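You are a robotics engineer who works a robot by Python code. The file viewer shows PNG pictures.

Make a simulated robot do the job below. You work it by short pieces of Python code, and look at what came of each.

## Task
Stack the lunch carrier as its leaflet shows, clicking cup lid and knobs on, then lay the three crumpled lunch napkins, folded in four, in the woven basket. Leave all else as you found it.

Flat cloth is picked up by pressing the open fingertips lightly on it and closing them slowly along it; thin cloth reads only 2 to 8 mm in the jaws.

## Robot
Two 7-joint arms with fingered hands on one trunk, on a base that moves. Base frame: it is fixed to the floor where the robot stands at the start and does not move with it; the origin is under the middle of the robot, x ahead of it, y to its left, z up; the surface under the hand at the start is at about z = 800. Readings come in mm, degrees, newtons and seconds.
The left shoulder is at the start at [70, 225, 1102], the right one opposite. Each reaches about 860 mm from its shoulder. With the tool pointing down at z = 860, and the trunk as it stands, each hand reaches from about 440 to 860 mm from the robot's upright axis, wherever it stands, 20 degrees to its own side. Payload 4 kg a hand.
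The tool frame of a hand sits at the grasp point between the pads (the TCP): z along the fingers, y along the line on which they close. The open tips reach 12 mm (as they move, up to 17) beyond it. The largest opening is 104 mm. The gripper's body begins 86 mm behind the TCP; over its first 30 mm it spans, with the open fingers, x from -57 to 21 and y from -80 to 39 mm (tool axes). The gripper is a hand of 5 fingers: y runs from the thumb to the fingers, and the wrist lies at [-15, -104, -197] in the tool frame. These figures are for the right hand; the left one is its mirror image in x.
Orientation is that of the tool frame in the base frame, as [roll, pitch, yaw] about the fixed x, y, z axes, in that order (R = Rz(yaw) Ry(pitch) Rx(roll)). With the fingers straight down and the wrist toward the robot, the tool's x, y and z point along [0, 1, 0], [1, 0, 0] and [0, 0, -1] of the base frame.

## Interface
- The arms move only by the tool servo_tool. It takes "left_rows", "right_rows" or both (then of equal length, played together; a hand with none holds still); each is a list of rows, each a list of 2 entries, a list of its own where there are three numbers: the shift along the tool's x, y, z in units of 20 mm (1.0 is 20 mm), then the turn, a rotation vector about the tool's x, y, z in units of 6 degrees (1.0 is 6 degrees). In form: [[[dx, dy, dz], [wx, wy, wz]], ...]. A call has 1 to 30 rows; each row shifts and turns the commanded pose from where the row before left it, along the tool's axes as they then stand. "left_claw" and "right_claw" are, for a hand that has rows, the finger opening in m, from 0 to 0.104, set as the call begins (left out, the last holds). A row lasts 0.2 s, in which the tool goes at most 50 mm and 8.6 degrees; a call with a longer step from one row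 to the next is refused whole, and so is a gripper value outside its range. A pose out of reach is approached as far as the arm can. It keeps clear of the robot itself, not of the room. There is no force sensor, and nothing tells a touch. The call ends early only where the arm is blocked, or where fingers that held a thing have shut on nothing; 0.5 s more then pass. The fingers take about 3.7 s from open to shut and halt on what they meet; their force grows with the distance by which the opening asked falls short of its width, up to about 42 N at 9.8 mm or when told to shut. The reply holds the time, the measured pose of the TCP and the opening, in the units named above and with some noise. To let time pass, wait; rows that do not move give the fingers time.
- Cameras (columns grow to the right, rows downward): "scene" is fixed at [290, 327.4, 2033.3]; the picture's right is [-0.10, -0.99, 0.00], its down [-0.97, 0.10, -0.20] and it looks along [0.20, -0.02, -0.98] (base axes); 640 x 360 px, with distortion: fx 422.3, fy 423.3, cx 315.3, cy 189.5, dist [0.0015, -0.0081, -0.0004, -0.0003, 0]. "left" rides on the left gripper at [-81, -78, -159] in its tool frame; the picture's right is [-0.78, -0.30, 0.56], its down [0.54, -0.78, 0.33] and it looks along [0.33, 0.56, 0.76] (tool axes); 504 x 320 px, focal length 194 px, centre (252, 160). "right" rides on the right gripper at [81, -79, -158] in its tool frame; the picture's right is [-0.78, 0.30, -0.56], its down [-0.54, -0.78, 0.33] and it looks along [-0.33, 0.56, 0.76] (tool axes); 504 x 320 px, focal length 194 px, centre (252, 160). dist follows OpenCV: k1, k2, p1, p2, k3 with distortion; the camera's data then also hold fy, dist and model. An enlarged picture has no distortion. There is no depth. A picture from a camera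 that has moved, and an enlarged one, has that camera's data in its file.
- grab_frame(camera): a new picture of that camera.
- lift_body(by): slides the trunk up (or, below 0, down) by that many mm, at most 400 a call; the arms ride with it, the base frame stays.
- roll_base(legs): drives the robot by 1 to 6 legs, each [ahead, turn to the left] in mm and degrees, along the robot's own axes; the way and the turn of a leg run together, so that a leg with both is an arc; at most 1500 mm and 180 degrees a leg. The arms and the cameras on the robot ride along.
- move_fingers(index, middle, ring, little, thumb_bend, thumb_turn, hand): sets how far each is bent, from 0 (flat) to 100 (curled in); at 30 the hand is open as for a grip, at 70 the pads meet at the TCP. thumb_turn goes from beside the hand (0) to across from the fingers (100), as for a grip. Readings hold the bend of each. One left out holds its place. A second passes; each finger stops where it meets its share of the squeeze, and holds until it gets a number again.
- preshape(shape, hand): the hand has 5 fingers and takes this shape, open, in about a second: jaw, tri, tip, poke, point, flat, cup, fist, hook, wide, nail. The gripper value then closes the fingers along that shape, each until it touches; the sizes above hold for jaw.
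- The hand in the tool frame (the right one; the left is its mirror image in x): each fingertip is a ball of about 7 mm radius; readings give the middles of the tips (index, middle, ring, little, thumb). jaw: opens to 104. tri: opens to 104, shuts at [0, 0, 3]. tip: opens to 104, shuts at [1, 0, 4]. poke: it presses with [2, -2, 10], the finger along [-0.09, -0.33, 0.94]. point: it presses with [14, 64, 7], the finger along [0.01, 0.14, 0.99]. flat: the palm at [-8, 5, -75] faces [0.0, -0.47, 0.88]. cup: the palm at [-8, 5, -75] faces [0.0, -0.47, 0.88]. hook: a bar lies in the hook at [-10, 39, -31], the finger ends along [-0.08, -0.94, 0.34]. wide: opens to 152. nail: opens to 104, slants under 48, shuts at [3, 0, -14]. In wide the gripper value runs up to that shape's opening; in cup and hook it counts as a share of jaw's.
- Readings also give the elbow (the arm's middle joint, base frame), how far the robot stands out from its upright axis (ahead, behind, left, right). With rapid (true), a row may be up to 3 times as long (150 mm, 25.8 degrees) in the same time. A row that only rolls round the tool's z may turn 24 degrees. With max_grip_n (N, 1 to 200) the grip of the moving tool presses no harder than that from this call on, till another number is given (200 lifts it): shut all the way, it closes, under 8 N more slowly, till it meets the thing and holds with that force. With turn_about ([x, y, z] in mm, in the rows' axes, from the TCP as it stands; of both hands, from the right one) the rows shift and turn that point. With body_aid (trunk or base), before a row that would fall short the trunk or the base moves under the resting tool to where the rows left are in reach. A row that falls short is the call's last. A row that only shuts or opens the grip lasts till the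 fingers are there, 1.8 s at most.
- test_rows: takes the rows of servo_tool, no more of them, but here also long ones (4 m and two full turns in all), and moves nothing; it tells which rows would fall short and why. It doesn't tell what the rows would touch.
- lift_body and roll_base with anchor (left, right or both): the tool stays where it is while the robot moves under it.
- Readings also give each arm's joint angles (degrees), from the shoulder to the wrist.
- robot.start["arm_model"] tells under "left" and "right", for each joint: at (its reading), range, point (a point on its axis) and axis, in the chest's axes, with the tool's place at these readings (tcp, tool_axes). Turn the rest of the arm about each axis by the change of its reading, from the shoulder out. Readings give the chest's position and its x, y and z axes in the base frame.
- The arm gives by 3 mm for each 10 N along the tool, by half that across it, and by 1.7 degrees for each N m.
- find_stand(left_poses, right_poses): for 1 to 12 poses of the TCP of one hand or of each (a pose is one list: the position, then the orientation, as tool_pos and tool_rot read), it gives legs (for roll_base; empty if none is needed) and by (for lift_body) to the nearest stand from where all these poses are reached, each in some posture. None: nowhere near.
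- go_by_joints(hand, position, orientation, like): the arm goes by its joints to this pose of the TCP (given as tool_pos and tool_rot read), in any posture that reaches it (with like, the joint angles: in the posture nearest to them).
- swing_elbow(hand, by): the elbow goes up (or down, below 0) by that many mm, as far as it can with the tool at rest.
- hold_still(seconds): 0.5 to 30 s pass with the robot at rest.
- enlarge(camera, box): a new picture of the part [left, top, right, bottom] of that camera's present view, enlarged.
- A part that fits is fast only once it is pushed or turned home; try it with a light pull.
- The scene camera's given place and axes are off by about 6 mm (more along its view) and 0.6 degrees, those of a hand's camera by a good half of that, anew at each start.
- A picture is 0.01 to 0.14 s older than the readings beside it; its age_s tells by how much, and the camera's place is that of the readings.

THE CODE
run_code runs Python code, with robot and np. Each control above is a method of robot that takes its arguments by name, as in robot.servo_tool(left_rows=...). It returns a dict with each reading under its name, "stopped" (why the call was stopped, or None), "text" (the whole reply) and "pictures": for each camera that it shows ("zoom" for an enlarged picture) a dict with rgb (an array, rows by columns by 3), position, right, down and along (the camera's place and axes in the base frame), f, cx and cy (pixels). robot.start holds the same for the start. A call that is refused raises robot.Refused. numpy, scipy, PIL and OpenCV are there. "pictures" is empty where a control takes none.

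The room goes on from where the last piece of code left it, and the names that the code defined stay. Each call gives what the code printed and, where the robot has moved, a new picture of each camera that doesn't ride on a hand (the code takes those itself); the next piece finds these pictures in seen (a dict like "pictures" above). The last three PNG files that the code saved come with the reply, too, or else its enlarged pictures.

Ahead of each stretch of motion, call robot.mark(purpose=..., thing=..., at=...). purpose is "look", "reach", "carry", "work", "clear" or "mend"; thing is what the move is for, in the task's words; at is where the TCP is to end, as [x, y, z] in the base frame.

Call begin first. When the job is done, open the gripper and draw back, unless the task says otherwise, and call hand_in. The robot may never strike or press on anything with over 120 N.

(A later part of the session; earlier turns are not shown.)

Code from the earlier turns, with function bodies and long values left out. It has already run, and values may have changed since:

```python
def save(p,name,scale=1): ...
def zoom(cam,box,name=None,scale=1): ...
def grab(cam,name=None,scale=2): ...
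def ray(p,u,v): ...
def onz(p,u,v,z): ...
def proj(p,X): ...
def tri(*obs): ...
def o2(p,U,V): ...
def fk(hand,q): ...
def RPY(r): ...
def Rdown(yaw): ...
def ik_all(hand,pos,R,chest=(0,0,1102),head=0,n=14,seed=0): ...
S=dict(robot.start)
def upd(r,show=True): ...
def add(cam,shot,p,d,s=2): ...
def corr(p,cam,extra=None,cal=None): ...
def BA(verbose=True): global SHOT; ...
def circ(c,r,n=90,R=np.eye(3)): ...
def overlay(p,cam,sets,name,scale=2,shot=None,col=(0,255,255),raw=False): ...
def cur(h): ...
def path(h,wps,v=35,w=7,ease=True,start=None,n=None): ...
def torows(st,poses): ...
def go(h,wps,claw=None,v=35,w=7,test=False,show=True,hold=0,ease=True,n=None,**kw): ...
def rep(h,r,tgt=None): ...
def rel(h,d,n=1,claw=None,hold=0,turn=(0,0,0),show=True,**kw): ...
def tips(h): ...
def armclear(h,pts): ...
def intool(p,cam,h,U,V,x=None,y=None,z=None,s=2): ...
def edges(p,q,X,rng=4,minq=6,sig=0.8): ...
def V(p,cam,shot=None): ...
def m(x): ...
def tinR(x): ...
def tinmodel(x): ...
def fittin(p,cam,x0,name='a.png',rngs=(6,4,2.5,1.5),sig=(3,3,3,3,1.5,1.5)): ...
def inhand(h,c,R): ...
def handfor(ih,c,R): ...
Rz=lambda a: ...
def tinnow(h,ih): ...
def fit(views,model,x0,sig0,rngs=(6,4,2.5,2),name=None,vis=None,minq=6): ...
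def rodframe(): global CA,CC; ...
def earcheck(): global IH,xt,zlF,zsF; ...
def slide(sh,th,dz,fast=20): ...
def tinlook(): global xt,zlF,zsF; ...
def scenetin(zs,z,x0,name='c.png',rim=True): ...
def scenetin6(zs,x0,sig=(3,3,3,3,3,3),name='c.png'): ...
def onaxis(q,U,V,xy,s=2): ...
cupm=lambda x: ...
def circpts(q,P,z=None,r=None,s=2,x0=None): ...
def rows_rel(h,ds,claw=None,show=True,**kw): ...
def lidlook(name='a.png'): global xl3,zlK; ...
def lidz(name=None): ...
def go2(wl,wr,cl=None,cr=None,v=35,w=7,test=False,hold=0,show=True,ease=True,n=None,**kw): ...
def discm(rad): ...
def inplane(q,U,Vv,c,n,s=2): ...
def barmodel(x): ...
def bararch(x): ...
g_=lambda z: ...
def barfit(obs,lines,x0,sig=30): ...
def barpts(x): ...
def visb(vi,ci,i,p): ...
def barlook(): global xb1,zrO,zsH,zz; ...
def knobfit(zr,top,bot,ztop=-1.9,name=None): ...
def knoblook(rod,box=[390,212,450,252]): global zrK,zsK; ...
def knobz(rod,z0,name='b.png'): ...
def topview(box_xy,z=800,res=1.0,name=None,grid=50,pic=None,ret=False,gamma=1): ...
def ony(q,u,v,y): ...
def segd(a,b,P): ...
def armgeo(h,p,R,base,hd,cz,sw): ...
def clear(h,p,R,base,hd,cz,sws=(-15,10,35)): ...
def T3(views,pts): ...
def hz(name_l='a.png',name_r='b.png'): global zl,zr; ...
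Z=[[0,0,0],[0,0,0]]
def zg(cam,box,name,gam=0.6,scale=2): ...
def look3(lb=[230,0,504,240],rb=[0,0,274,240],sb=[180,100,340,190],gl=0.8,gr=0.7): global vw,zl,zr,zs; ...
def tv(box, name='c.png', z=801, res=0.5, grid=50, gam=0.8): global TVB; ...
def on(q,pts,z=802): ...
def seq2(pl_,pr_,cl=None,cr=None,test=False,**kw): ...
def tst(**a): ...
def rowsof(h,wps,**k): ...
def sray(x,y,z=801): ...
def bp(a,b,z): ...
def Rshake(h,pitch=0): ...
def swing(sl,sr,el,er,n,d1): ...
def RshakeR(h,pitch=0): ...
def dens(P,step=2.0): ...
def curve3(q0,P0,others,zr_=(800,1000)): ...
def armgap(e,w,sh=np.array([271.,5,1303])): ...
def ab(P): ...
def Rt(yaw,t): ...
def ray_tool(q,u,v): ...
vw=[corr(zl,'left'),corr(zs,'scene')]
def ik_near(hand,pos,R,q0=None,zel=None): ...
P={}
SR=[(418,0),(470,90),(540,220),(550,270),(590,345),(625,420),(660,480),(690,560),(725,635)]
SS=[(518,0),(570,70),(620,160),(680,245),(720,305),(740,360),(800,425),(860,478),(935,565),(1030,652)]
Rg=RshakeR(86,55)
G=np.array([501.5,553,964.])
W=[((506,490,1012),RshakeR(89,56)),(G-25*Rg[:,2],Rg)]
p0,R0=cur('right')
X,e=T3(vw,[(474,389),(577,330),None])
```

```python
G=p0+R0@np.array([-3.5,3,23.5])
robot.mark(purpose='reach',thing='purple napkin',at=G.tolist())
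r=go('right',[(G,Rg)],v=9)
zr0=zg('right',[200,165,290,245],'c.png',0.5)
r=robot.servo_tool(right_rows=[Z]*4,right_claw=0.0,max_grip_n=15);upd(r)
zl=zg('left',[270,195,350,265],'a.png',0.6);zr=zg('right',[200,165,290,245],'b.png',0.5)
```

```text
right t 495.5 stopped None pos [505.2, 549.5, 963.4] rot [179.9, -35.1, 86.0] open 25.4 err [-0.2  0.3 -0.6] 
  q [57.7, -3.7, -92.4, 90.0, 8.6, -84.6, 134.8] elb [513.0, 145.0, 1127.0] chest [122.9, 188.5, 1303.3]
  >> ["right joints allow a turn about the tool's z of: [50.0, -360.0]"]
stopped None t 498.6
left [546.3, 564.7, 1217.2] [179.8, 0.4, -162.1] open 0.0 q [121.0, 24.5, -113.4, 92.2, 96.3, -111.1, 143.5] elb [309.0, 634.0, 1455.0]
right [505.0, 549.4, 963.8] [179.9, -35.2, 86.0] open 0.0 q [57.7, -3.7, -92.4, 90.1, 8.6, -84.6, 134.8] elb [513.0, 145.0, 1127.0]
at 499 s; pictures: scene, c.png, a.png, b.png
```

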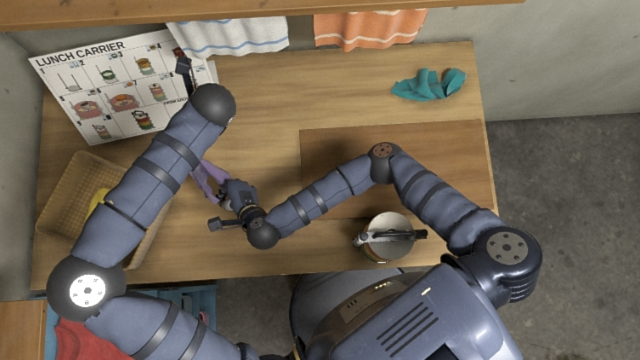

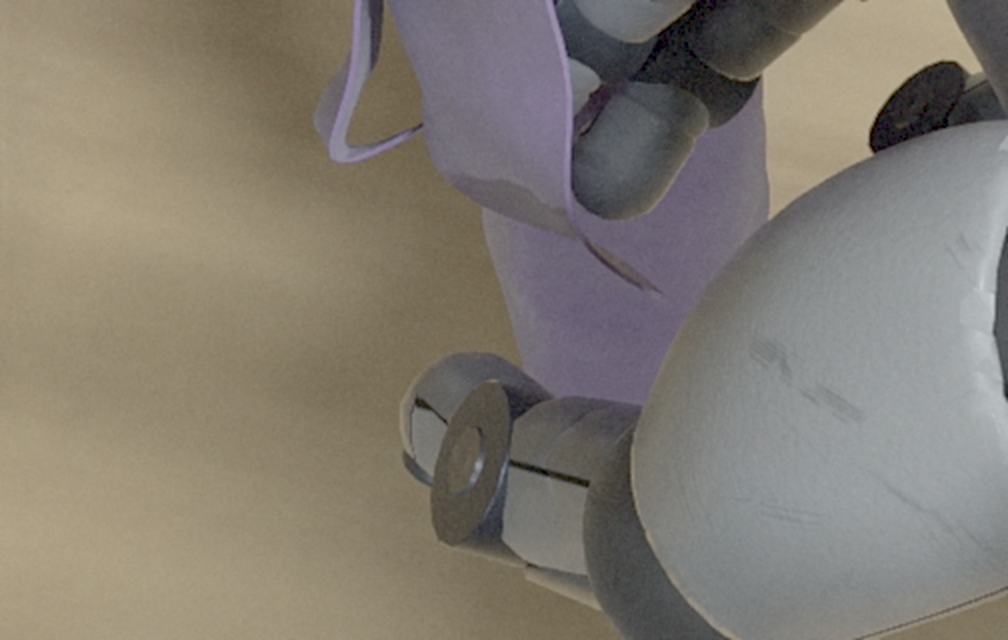

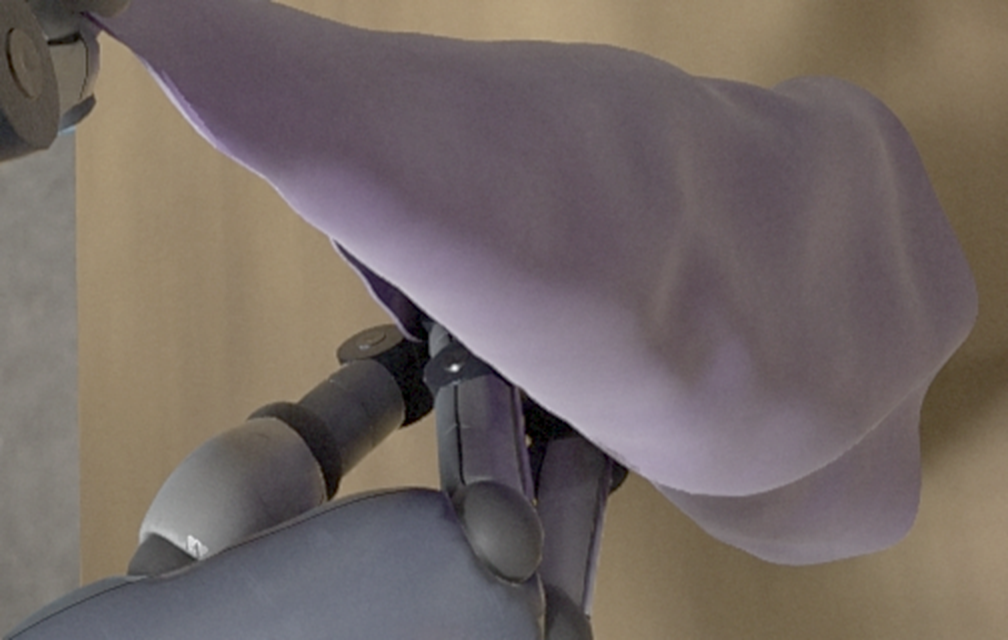

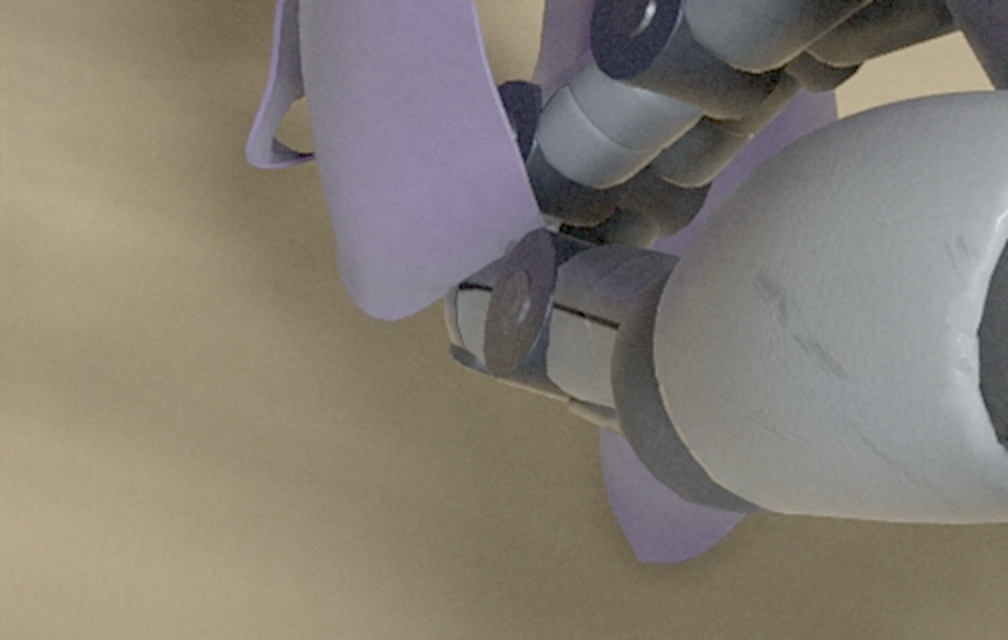

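```python
PL,PR=swing(cur('left'),cur('right'),(np.array([620,642,1118.]),Rdown(98)),(np.array([620,380,1118.]),Rdown(100)),17,262)
seq2(PL,PR,test=True)
robot.mark(purpose='work',thing='purple napkin',at=[620,380,1118])
r=seq2(PL+[PL[-1]]*2,PR+[PR[-1]]*2)
look3(lb=[150,60,504,320],rb=[0,60,354,320],sb=[170,100,320,200],gl=0.7,gr=0.6)
```

```text
every row is in reach
left fingertips at the last pose, as now bent (base frame): [[624.0, 632.0, 1114.0], [618.0, 651.0, 1115.0], [612.0, 666.0, 1183.0], [609.0, 678.0, 1189.0], [616.0, 641.0, 1115.0]]
right fingertips at the last pose, as now bent (base frame): [[620.0, 389.0, 1114.0], [623.0, 373.0, 1113.0], [620.0, 354.0, 1183.0], [623.0, 343.0, 1188.0], [616.0, 379.0, 1114.0]]
stopped None t 503.2
left [619.5, 642.3, 1118.1] [-179.9, -0.1, 98.2] open 0.0 q [110.4, 48.9, -116.7, 94.4, 80.1, -46.8, 38.4] elb [221.0, 724.0, 1375.0]
right [620.5, 379.8, 1118.5] [-179.7, 0.1, 100.1] open 0.0 q [83.6, 17.3, -80.5, 104.4, 48.8, -101.8, 91.0] elb [597.0, 49.0, 1270.0]
at 504 s; pictures: scene, a.png, b.png, c.png
```

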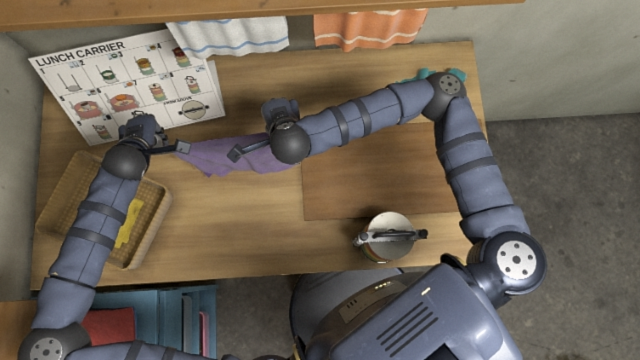

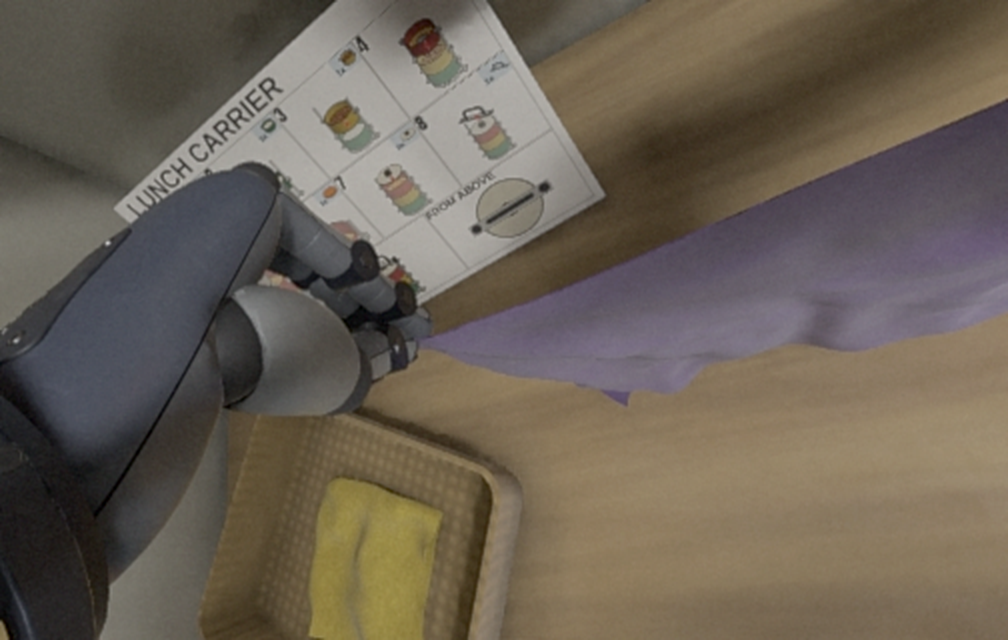

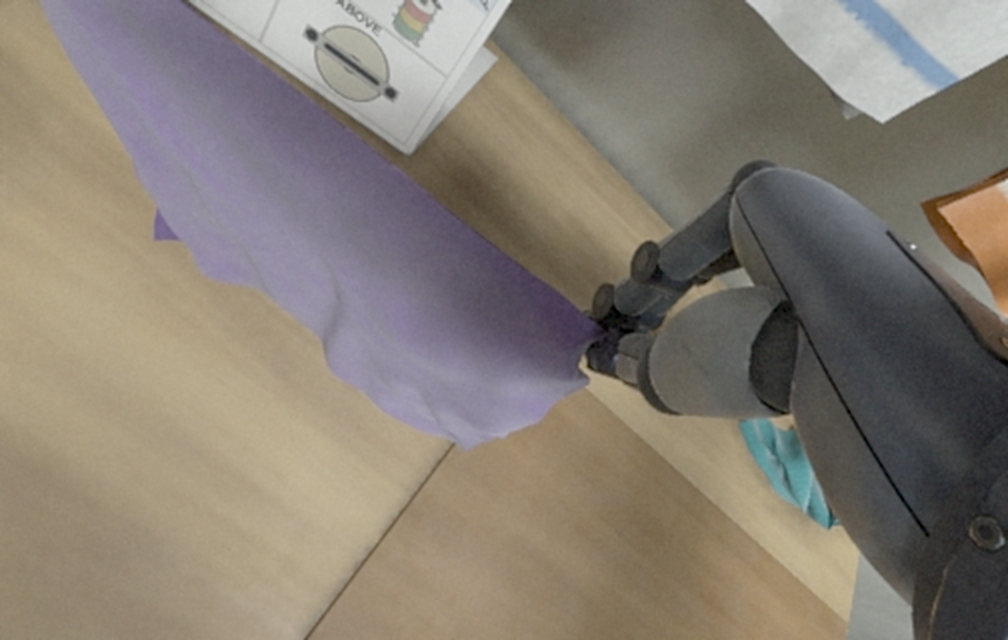

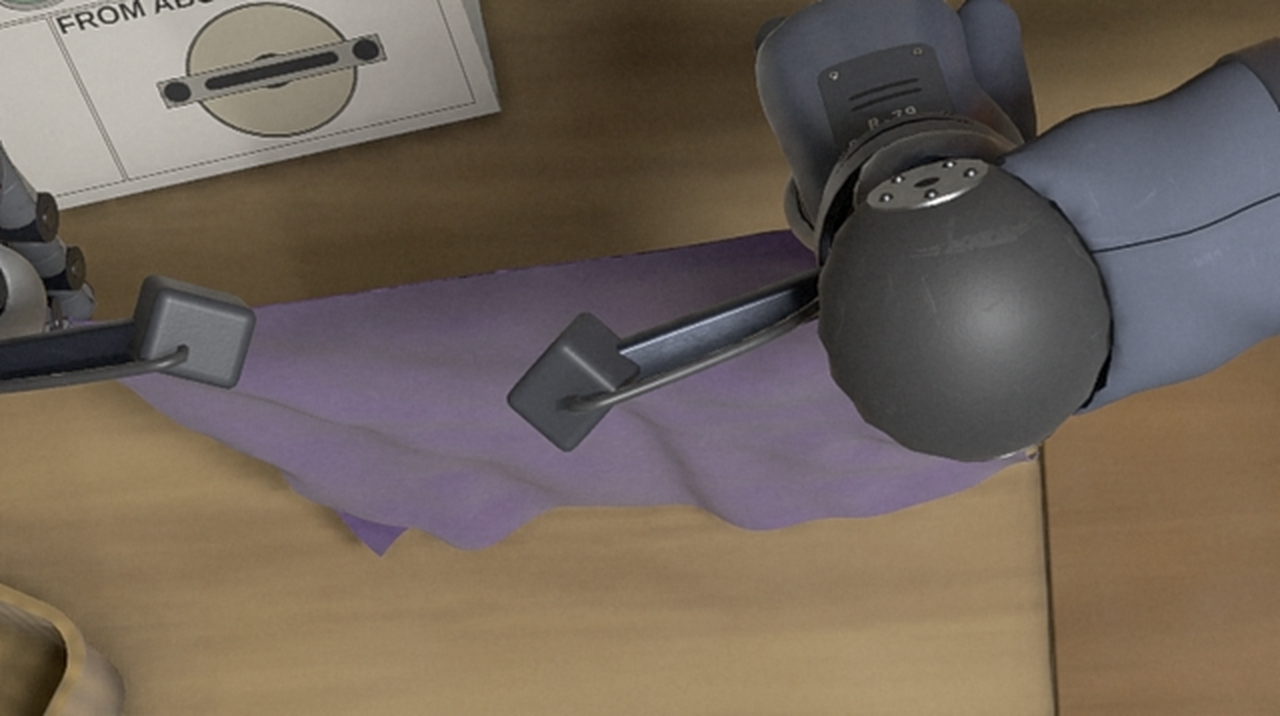

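```python
for nm,a,b,c in [('BL',(628,405),(155,238),(382,555)),('BR',None,(467,450),(1035,455)),('w1',(675,392),(210,280),(475,549)),('w2',(855,351),(330,370),(755,530))]:
    X,e=T3(vw,[a,b,c]); print(nm,X,np.round(e,1))
TL=[(440,330),(560,290),(660,245),(800,185),(1000,103)]
TR=[(190,0),(300,85),(410,175),(500,250),(580,310)]
TS=[(255,305),(400,287),(550,265),(700,240),(785,230)]
for x in curve3(vw[2],TS,[(vw[0],TL),(vw[1],TR)],(1040,1130)): print(x)
zl=zg('left',[240,170,320,230],'a.png',0.5);zr=zg('right',[200,170,290,250],'b.png',0.4)
```

```text
BL [599.4 603.2 843.2] [3.2 2.6 1.2]
BR [600.1 338.2 871. ] [2.9 2.9]
w1 [603.2 569.3 815. ] [2.8 3.8 1.5]
w2 [597.3 455.5 825.5] [3.5 3.5 1.3]
([629.7, 587.8, 1066.5], 24.9)
([608.1, 525.9, 1129.5], 7.8)
([610.0, 479.1, 1129.5], 5.4)
([633.2, 438.4, 1073.5], 15.5)
([645.7, 412.9, 1040.0], 39.3)
at 504 s; pictures: a.png, b.png
```

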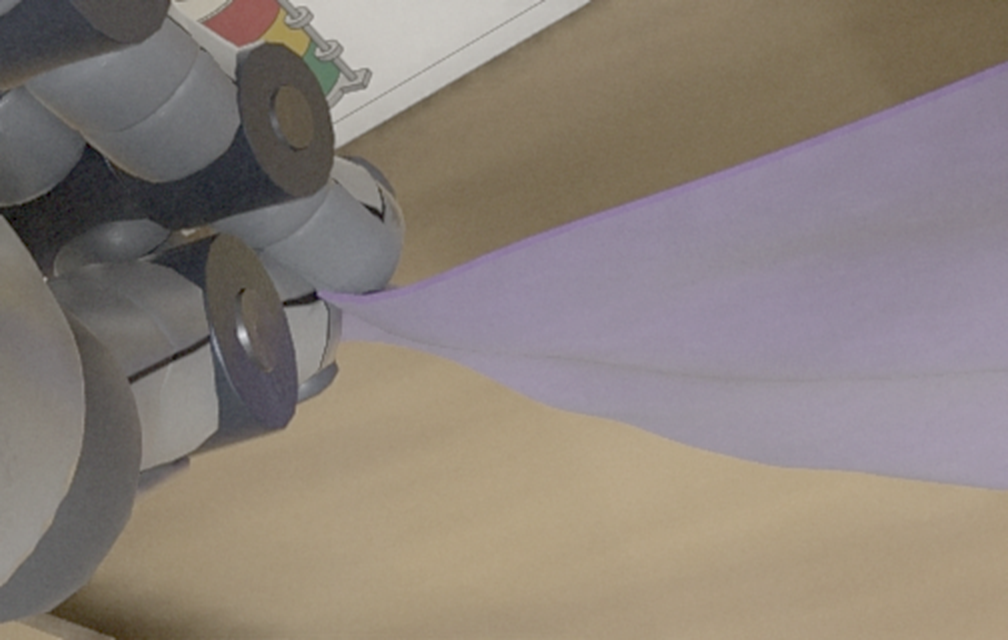

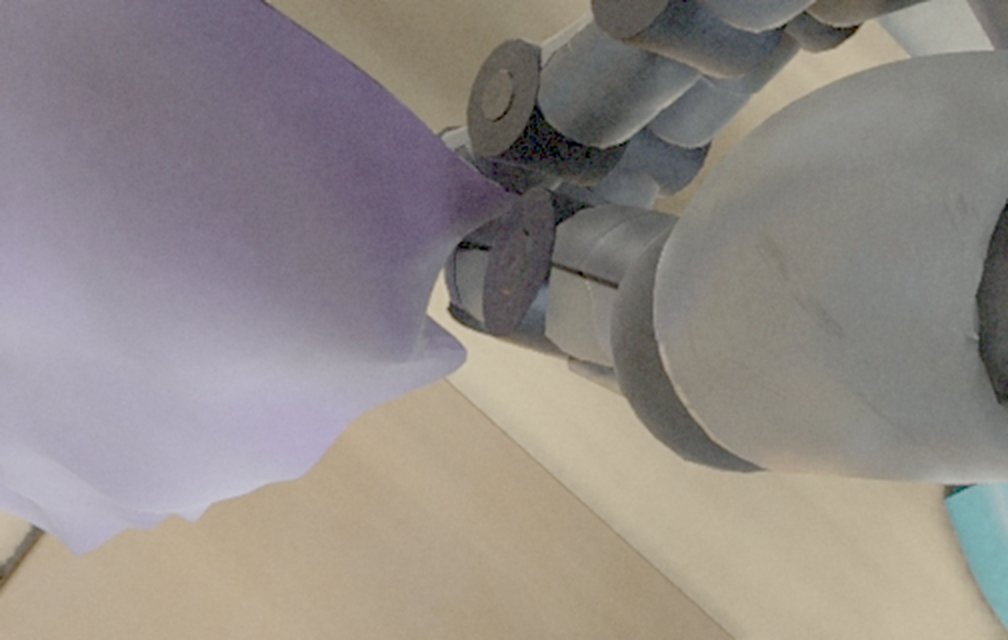

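```python
def onx(q,u,v,x):
    d=np.array(q['along'])+np.array(q['right'])*(u/2-q['cx'])/q['f']+np.array(q['down'])*(v/2-q['cy'])/q.get('fy',q['f'])
    o=np.array(q['position']); return o+d*(x-o[0])/d[0]
for X in(620,628,636):
    print('x',X)
    print(' L',[np.round(onx(vw[0],u,v,X)[1:]).tolist() for u,v in TL])
    print(' R',[np.round(onx(vw[1],u,v,X)[1:]).tolist() for u,v in TR])
    print(' S',[np.round(onx(vw[2],u,v,X)[1:]).tolist() for u,v in TS])
```

```text
x 620
 L [[629.0, 1102.0], [579.0, 1095.0], [542.0, 1101.0], [501.0, 1105.0], [457.0, 1107.0]]
 R [[564.0, 1106.0], [523.0, 1110.0], [477.0, 1112.0], [436.0, 1113.0], [398.0, 1118.0]]
 S [[581.0, 1094.0], [533.0, 1096.0], [484.0, 1102.0], [434.0, 1110.0], [407.0, 1111.0]]
x 628
 L [[638.0, 1081.0], [582.0, 1073.0], [541.0, 1080.0], [495.0, 1084.0], [446.0, 1086.0]]
 R [[574.0, 1090.0], [530.0, 1095.0], [480.0, 1097.0], [435.0, 1098.0], [394.0, 1103.0]]
 S [[587.0, 1071.0], [538.0, 1074.0], [487.0, 1079.0], [437.0, 1088.0], [409.0, 1089.0]]
x 636
 L [[648.0, 1060.0], [586.0, 1051.0], [540.0, 1058.0], [489.0, 1063.0], [434.0, 1065.0]]
 R [[585.0, 1075.0], [536.0, 1080.0], [483.0, 1082.0], [434.0, 1083.0], [389.0, 1089.0]]
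 S [[593.0, 1049.0], [543.0, 1051.0], [491.0, 1057.0], [439.0, 1066.0], [411.0, 1067.0]]
at 504 s; pictures: none, as the robot has not moved
```

```python
xz=[(680,1120),(706,1102),(700,1080),(658,1034),(590,985),(528,950)]
dz=[11,11,11,10,8,7]
yl=[97,97,97,97,98,100]; yr=[100,100,100,102,106,110]
wl=[((x,646,z+d),a) for (x,z),a,d in zip(xz,yl,dz)]
wr=[((x,384.5,z-d),a) for (x,z),a,d in zip(xz,yr,dz)]
go2(wl,wr,test=True,v=22)
robot.mark(purpose='work',thing='purple napkin',at=[528,384.5,943])
r=go2(wl,wr,v=22)
pl=grab('left','a.png');pr=grab('right','b.png')
tv([440,800,260,720],'c.png')
```

```text
every row is in reach
left fingertips at the last pose, as now bent (base frame): [[532.0, 637.0, 953.0], [528.0, 655.0, 953.0], [520.0, 670.0, 1022.0], [516.0, 681.0, 1028.0], [526.0, 645.0, 955.0]]
right fingertips at the last pose, as now bent (base frame): [[527.0, 394.0, 938.0], [532.0, 379.0, 937.0], [532.0, 360.0, 1007.0], [537.0, 348.0, 1012.0], [524.0, 383.0, 938.0]]
left t 508.0 stopped None pos [528.5, 646.3, 957.0] rot [179.9, -0.1, 99.6] open 0.0 err [0.5 0.3 0. ] 
  q [92.3, 60.1, -120.6, 106.7, 45.7, -36.7, 60.9] elb [169.0, 747.0, 1300.0] chest [122.8, 188.7, 1303.3]
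  >> ["left joints allow a turn about the tool's z of: [20.0, -140.0]", "right joints allow a turn about the tool's z of: [80.0, -80.0]"]
right t 508.0 stopped None pos [528.5, 385.6, 942.5] rot [179.8, 0.1, 109.8] open 0.0 err [ 0.5  1.1 -0.5] 
  q [65.9, 14.2, -96.8, 109.2, 27.0, -92.6, 99.6] elb [568.0, 57.0, 1169.0] chest [122.8, 188.7, 1303.3]
  >> ["left joints allow a turn about the tool's z of: [20.0, -140.0]", "right joints allow a turn about the tool's z of: [80.0, -80.0]"]
tv: x=800-0.5*row, y=720-0.5*col
at 508 s; pictures: scene, a.png, b.png, c.png
```

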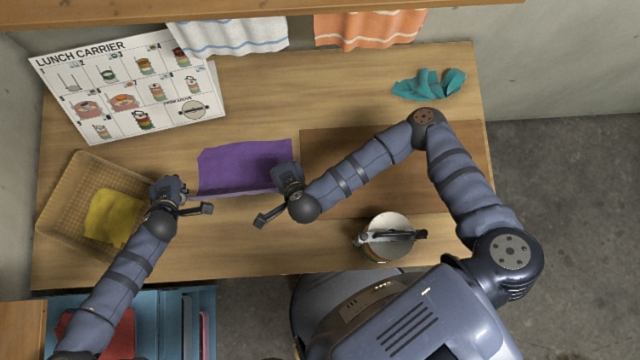

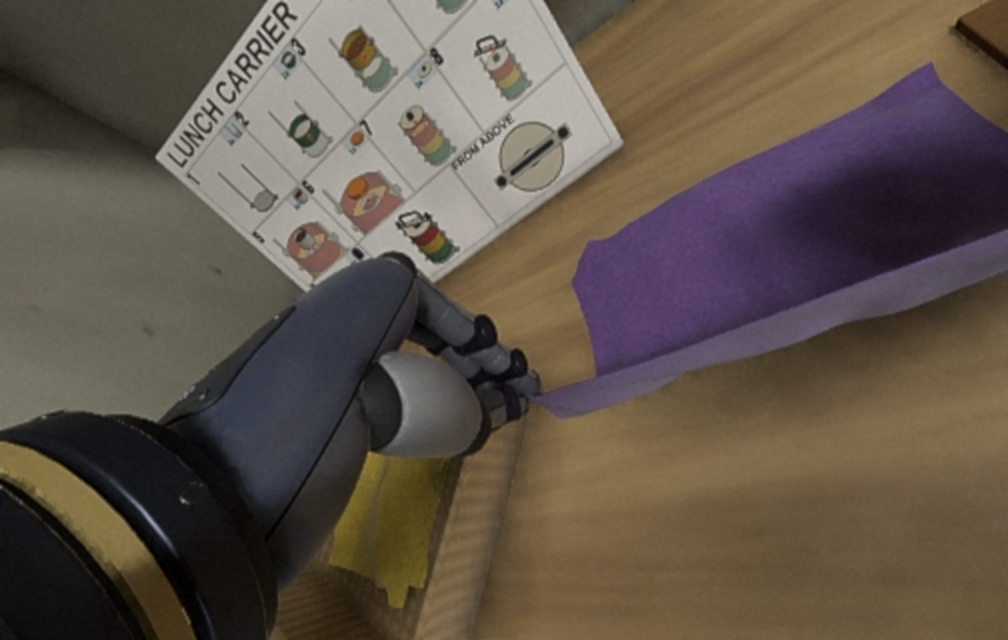

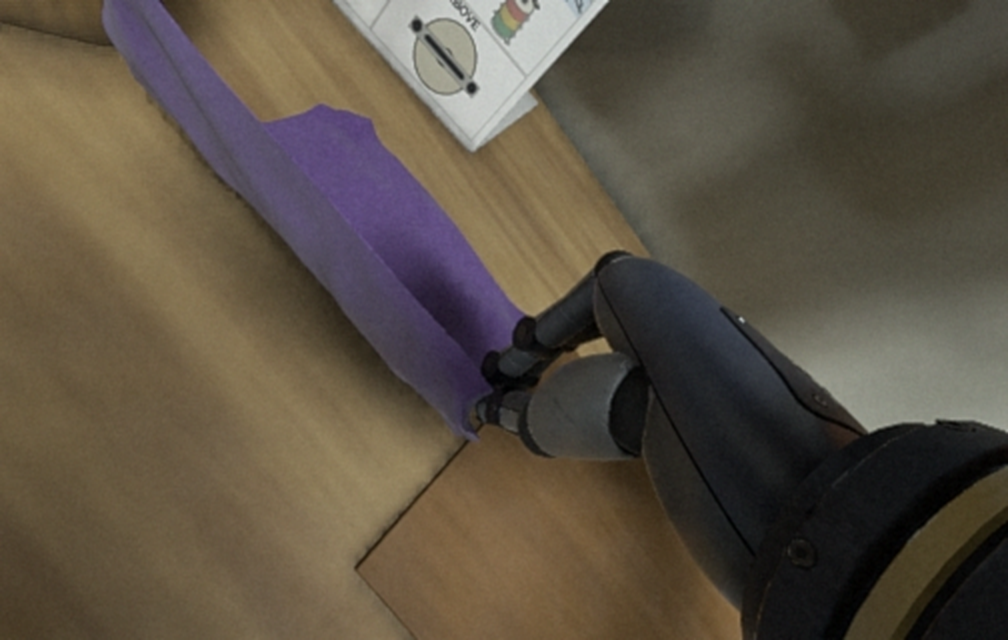

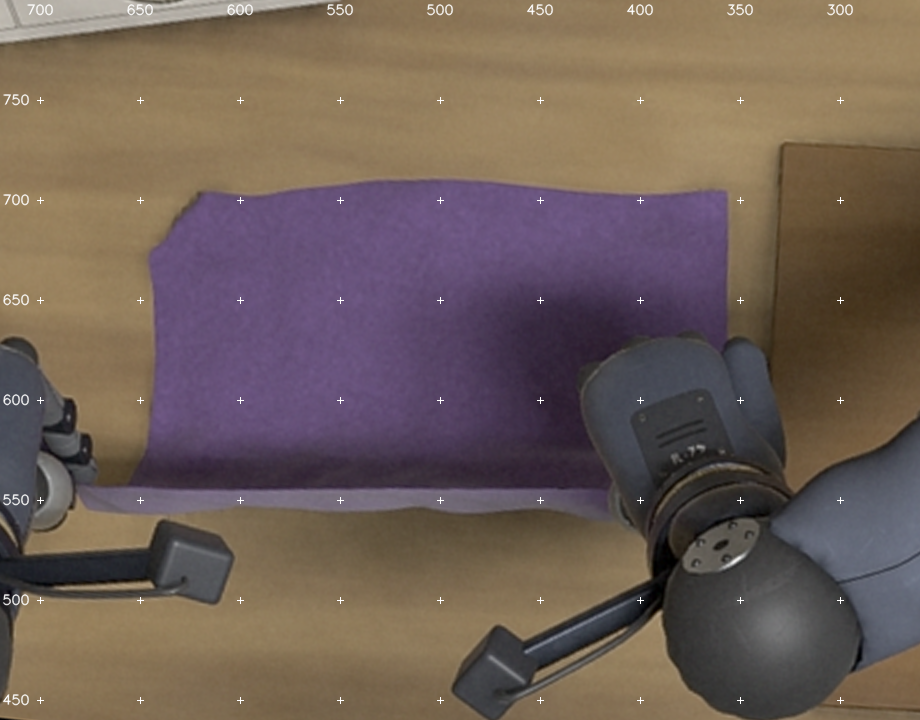

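```python
off=[(0,936),(45,912),(90,874),(112,842),(116,824)]
wl=[((562+o,646-1*i/4,z+d),a) for i,((o,z),a,d) in enumerate(zip(off,[98,96,94,93,93],[7,6,5,3,1]))]
wr=[((562+o-s,384.5,z-d),a) for (o,z),a,d,s in zip(off,[108,104,99,96,96],[7,6,4,2,0],[2,6,11,14,15])]
go2(wl,wr,test=True,v=20)
robot.mark(purpose='work',thing='purple napkin',at=[663,384.5,824])
r=go2(wl,wr,v=20)
pl=grab('left','a.png');pr=grab('right','b.png')
tv([480,800,260,720],'c.png')
```

```text
every row is in reach
left fingertips at the last pose, as now bent (base frame): [[680.0, 636.0, 821.0], [678.0, 654.0, 821.0], [673.0, 670.0, 890.0], [670.0, 681.0, 896.0], [676.0, 644.0, 823.0]]
right fingertips at the last pose, as now bent (base frame): [[663.0, 393.0, 820.0], [665.0, 377.0, 819.0], [661.0, 359.0, 889.0], [662.0, 347.0, 894.0], [658.0, 384.0, 820.0]]
left t 511.0 stopped None pos [677.1, 644.3, 824.4] rot [-179.8, 0.3, 93.1] open 0.0 err [-0.9 -0.7 -0.6] 
  q [73.5, 26.5, -119.0, 52.0, 87.1, -16.2, 19.4] elb [324.0, 652.0, 1208.0] chest [123.1, 188.3, 1303.4]
  >> ["left joints allow a turn about the tool's z of: [0.0, 0.0]", "right joints allow a turn about the tool's z of: [60.0, -60.0]"]
right t 511.0 stopped None pos [662.7, 384.3, 823.4] rot [179.9, -0.3, 96.3] open 0.0 err [-0.3 -0.2 -0.6] 
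  q [58.5, 11.2, -96.1, 73.8, 23.0, -71.4, 97.8] elb [546.0, 67.0, 1131.0] chest [123.1, 188.3, 1303.4]
  >> ["left joints allow a turn about the tool's z of: [0.0, 0.0]", "right joints allow a turn about the tool's z of: [60.0, -60.0]"]
tv: x=800-0.5*row, y=720-0.5*col
at 511 s; pictures: scene, a.png, b.png, c.png
```

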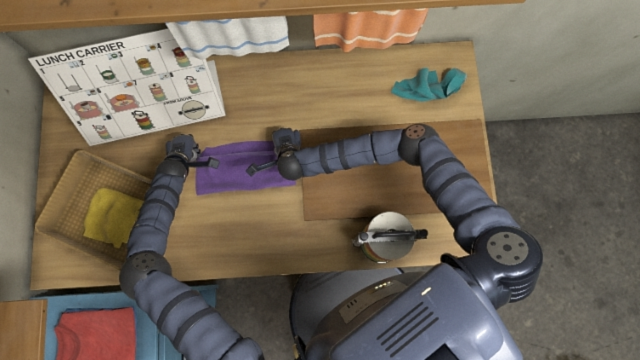

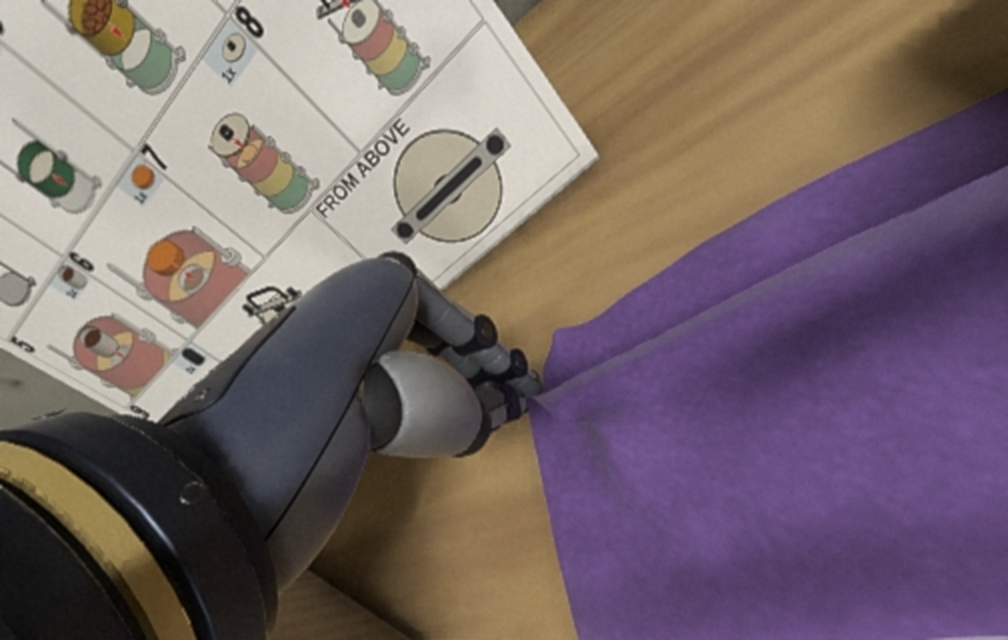

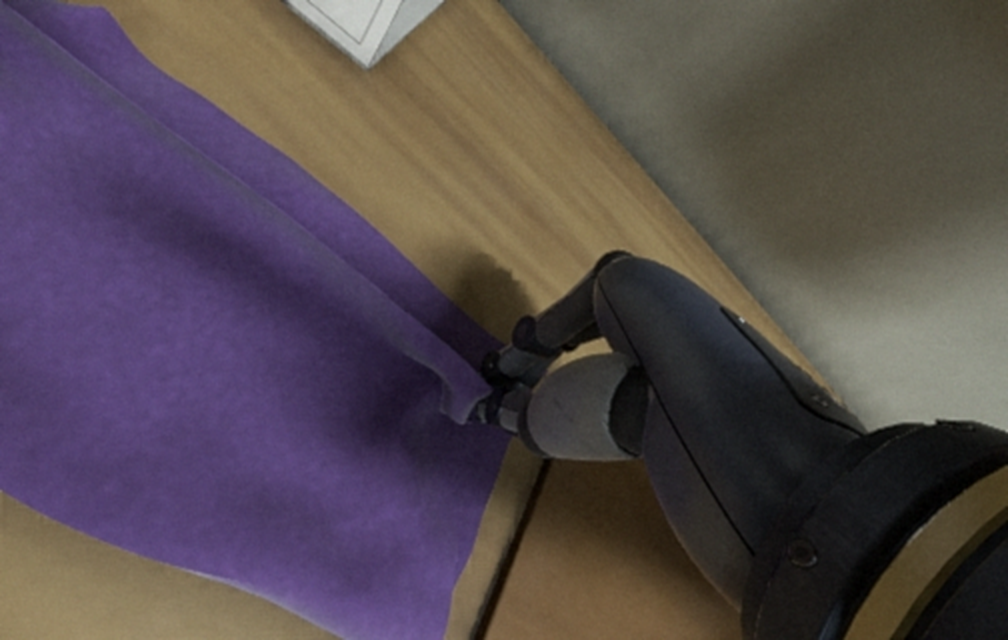

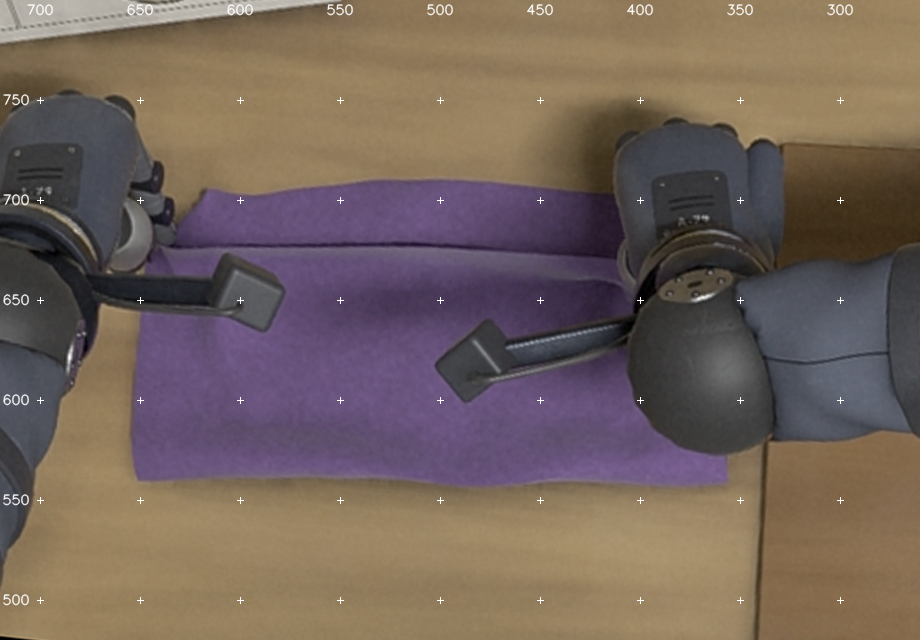

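```python
robot.mark(purpose='work',thing='purple napkin',at=[675,384.5,822])
r=go2([((691,644,822),93)],[((675,384.5,822),96)],v=7,show=False)
robot.mark(purpose='clear',thing='purple napkin',at=[684,370,875])
sl,sr=cur('left'),cur('right')
PL=[sl]*2+path('left',[((693,645,828),93),((697,646,848),95),((692,640,875),101)],v=14)
PR=[sr]*2+path('right',[((677,383,828),96),((681,378,848),98),((684,365,875),102)],v=14)
r=seq2(PL,PR,cl=22,cr=22)
pl=grab('left','a.png');pr=grab('right','b.png')
tv([480,800,260,720],'c.png')
```

```text
stopped None t 514.9
left [692.5, 639.9, 875.3] [179.6, -0.1, 101.1] open 22.6 q [80.9, 27.3, -121.3, 60.2, 67.8, -23.4, 48.4] elb [329.0, 659.0, 1245.0]
right [684.7, 364.7, 875.0] [179.7, 0.2, 102.2] open 24.2 q [64.1, 18.4, -95.1, 82.9, 27.5, -70.9, 90.3] elb [569.0, 32.0, 1162.0]
tv: x=800-0.5*row, y=720-0.5*col
at 515 s; pictures: scene, a.png, b.png, c.png
```

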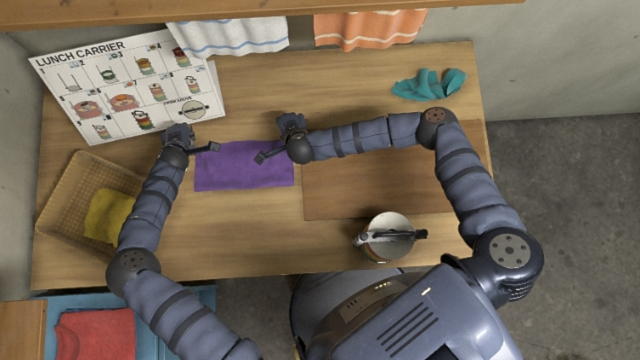

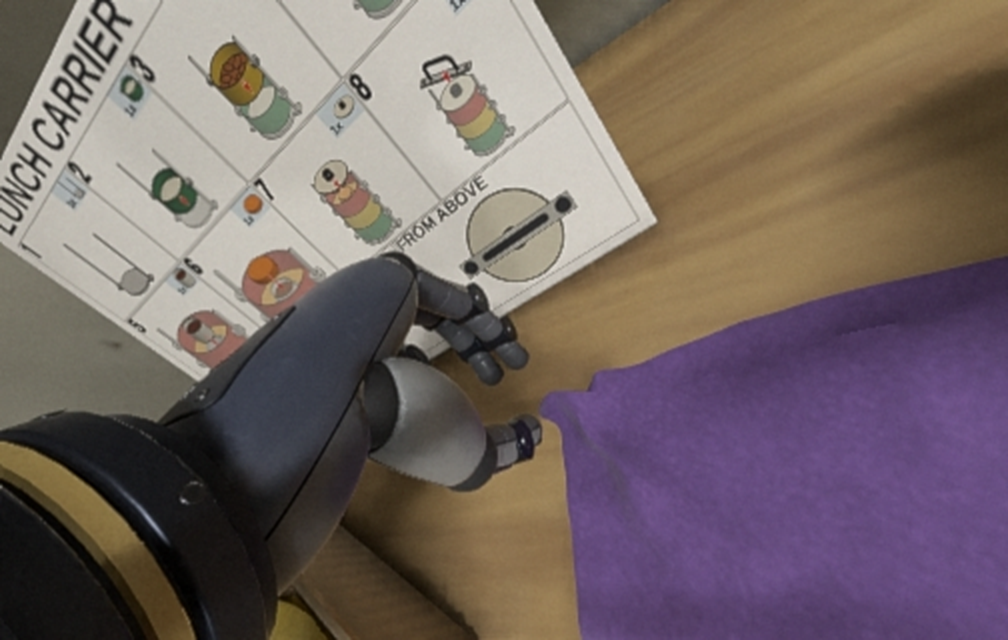

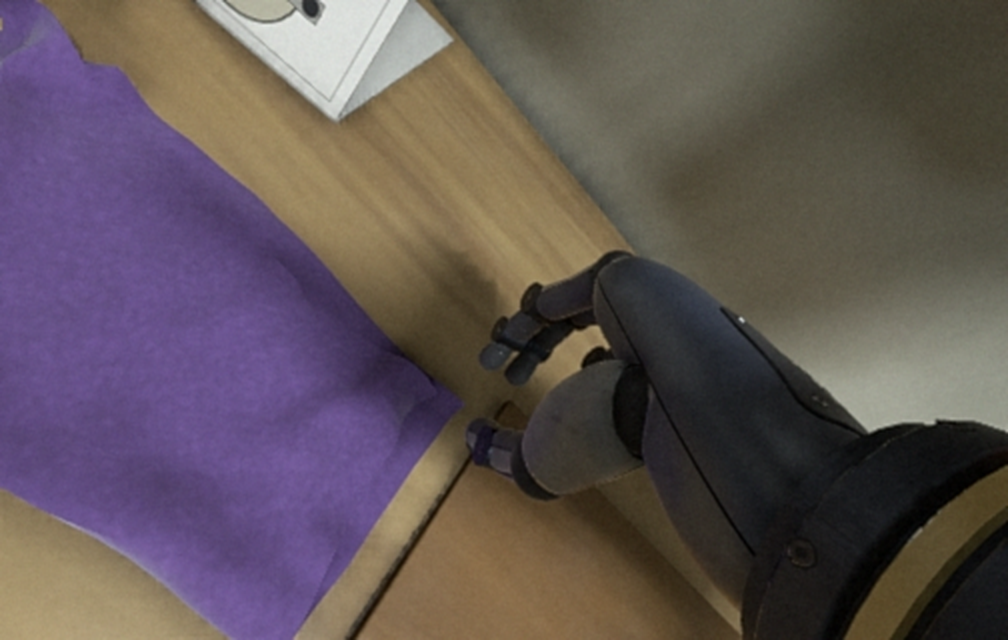

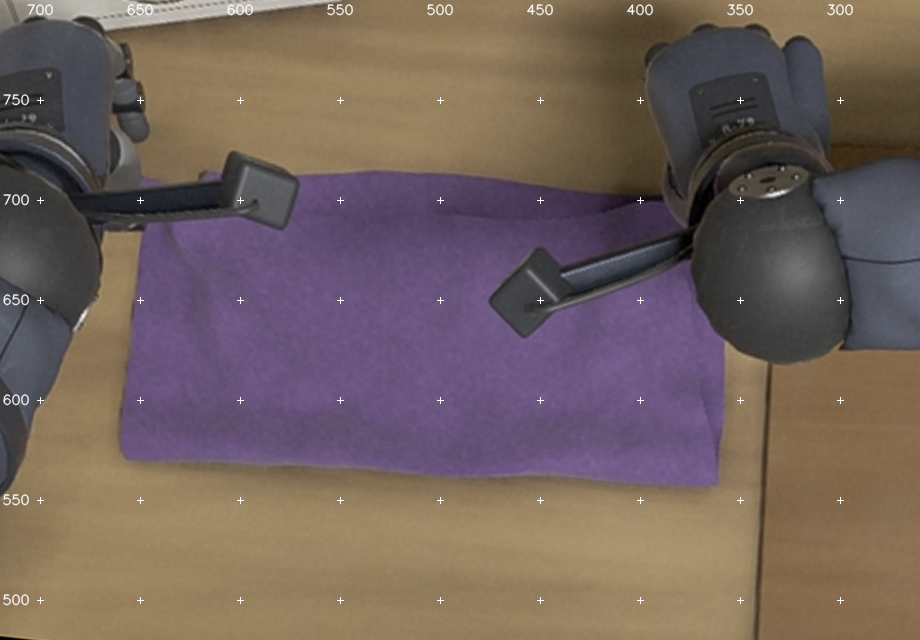

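```python
robot.mark(purpose='reach',thing='purple napkin',at=[636,506,832])
r=robot.preshape(shape='tip',hand='left');upd(r,False)
print(S['left_fingertips'],S['left_opening'],S['left_bend'])
wl=[((672,585,882),130),((644,522,856),165),((636,506,832),178)]
wr=[((705,280,905),112),((740,150,925),128),((765,60,930),135)]
go2(wl,wr,test=True,v=30)
r=go2(wl,wr,v=30,cl=62)
print(S['left_fingertips'],S['left_opening'],S['left_bend']);print(tips('left'))
pl=grab('left','a.png');pr=grab('right','b.png')
tv([480,800,260,720],'c.png')
```

```text
[[-1.0, 53.9, 4.2], [9.0, -4.6, -43.7], [24.8, -6.4, -55.5], [36.2, -7.8, -61.7], [-0.1, -57.8, 1.6]] 93.2 [33.0, 91.0, 95.0, 96.0, 35.0, 98.0]
every row is in reach
left fingertips at the last pose, as now bent (base frame): [[638.0, 560.0, 829.0], [626.0, 502.0, 877.0], [610.0, 500.0, 888.0], [599.0, 500.0, 895.0], [633.0, 447.0, 832.0]]
right fingertips at the last pose, as now bent (base frame): [[770.0, 79.0, 925.0], [783.0, 67.0, 925.0], [777.0, 37.0, 985.0], [783.0, 28.0, 991.0], [750.0, 46.0, 926.0]]
left t 518.9 stopped None pos [634.9, 505.6, 833.1] rot [-179.8, -0.2, 177.9] open 64.0 err [-1.1 -0.4  1.1] 
  q [69.2, 5.1, -109.3, 57.4, 52.6, -85.2, 132.8] elb [385.0, 546.0, 1180.0] chest [122.9, 188.0, 1303.7]
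  >> ["left joints allow a turn about the tool's z of: [170.0, -30.0]", "right joints allow a turn about the tool's z of: [0.0, 0.0]"]
right t 518.9 stopped None pos [764.0, 59.4, 929.9] rot [179.8, -0.1, 134.7] open 24.2 err [-1.  -0.6 -0.1] 
  q [79.4, 68.2, -108.0, 94.3, 76.0, -25.6, 10.9] elb [509.0, -223.0, 1272.0] chest [122.9, 188.0, 1303.7]
  >> ["left joints allow a turn about the tool's z of: [170.0, -30.0]", "right joints allow a turn about the tool's z of: [0.0, 0.0]"]
[[-0.5, 38.1, 4.0], [8.5, -3.6, -47.2], [24.8, -6.4, -55.5], [36.2, -7.8, -61.7], [-0.2, -39.5, 3.4]] 64.0 [46.0, 93.0, 95.0, 96.0, 45.0, 100.0]
[[636.8 543.6 829. ]
 [626.4 502.5 880.3]
 [610.1 500.3 888.7]
 [598.7 499.3 895. ]
 [633.6 466.1 829.8]]
tv: x=800-0.5*row, y=720-0.5*col
at 519 s; pictures: scene, a.png, b.png, c.png
```

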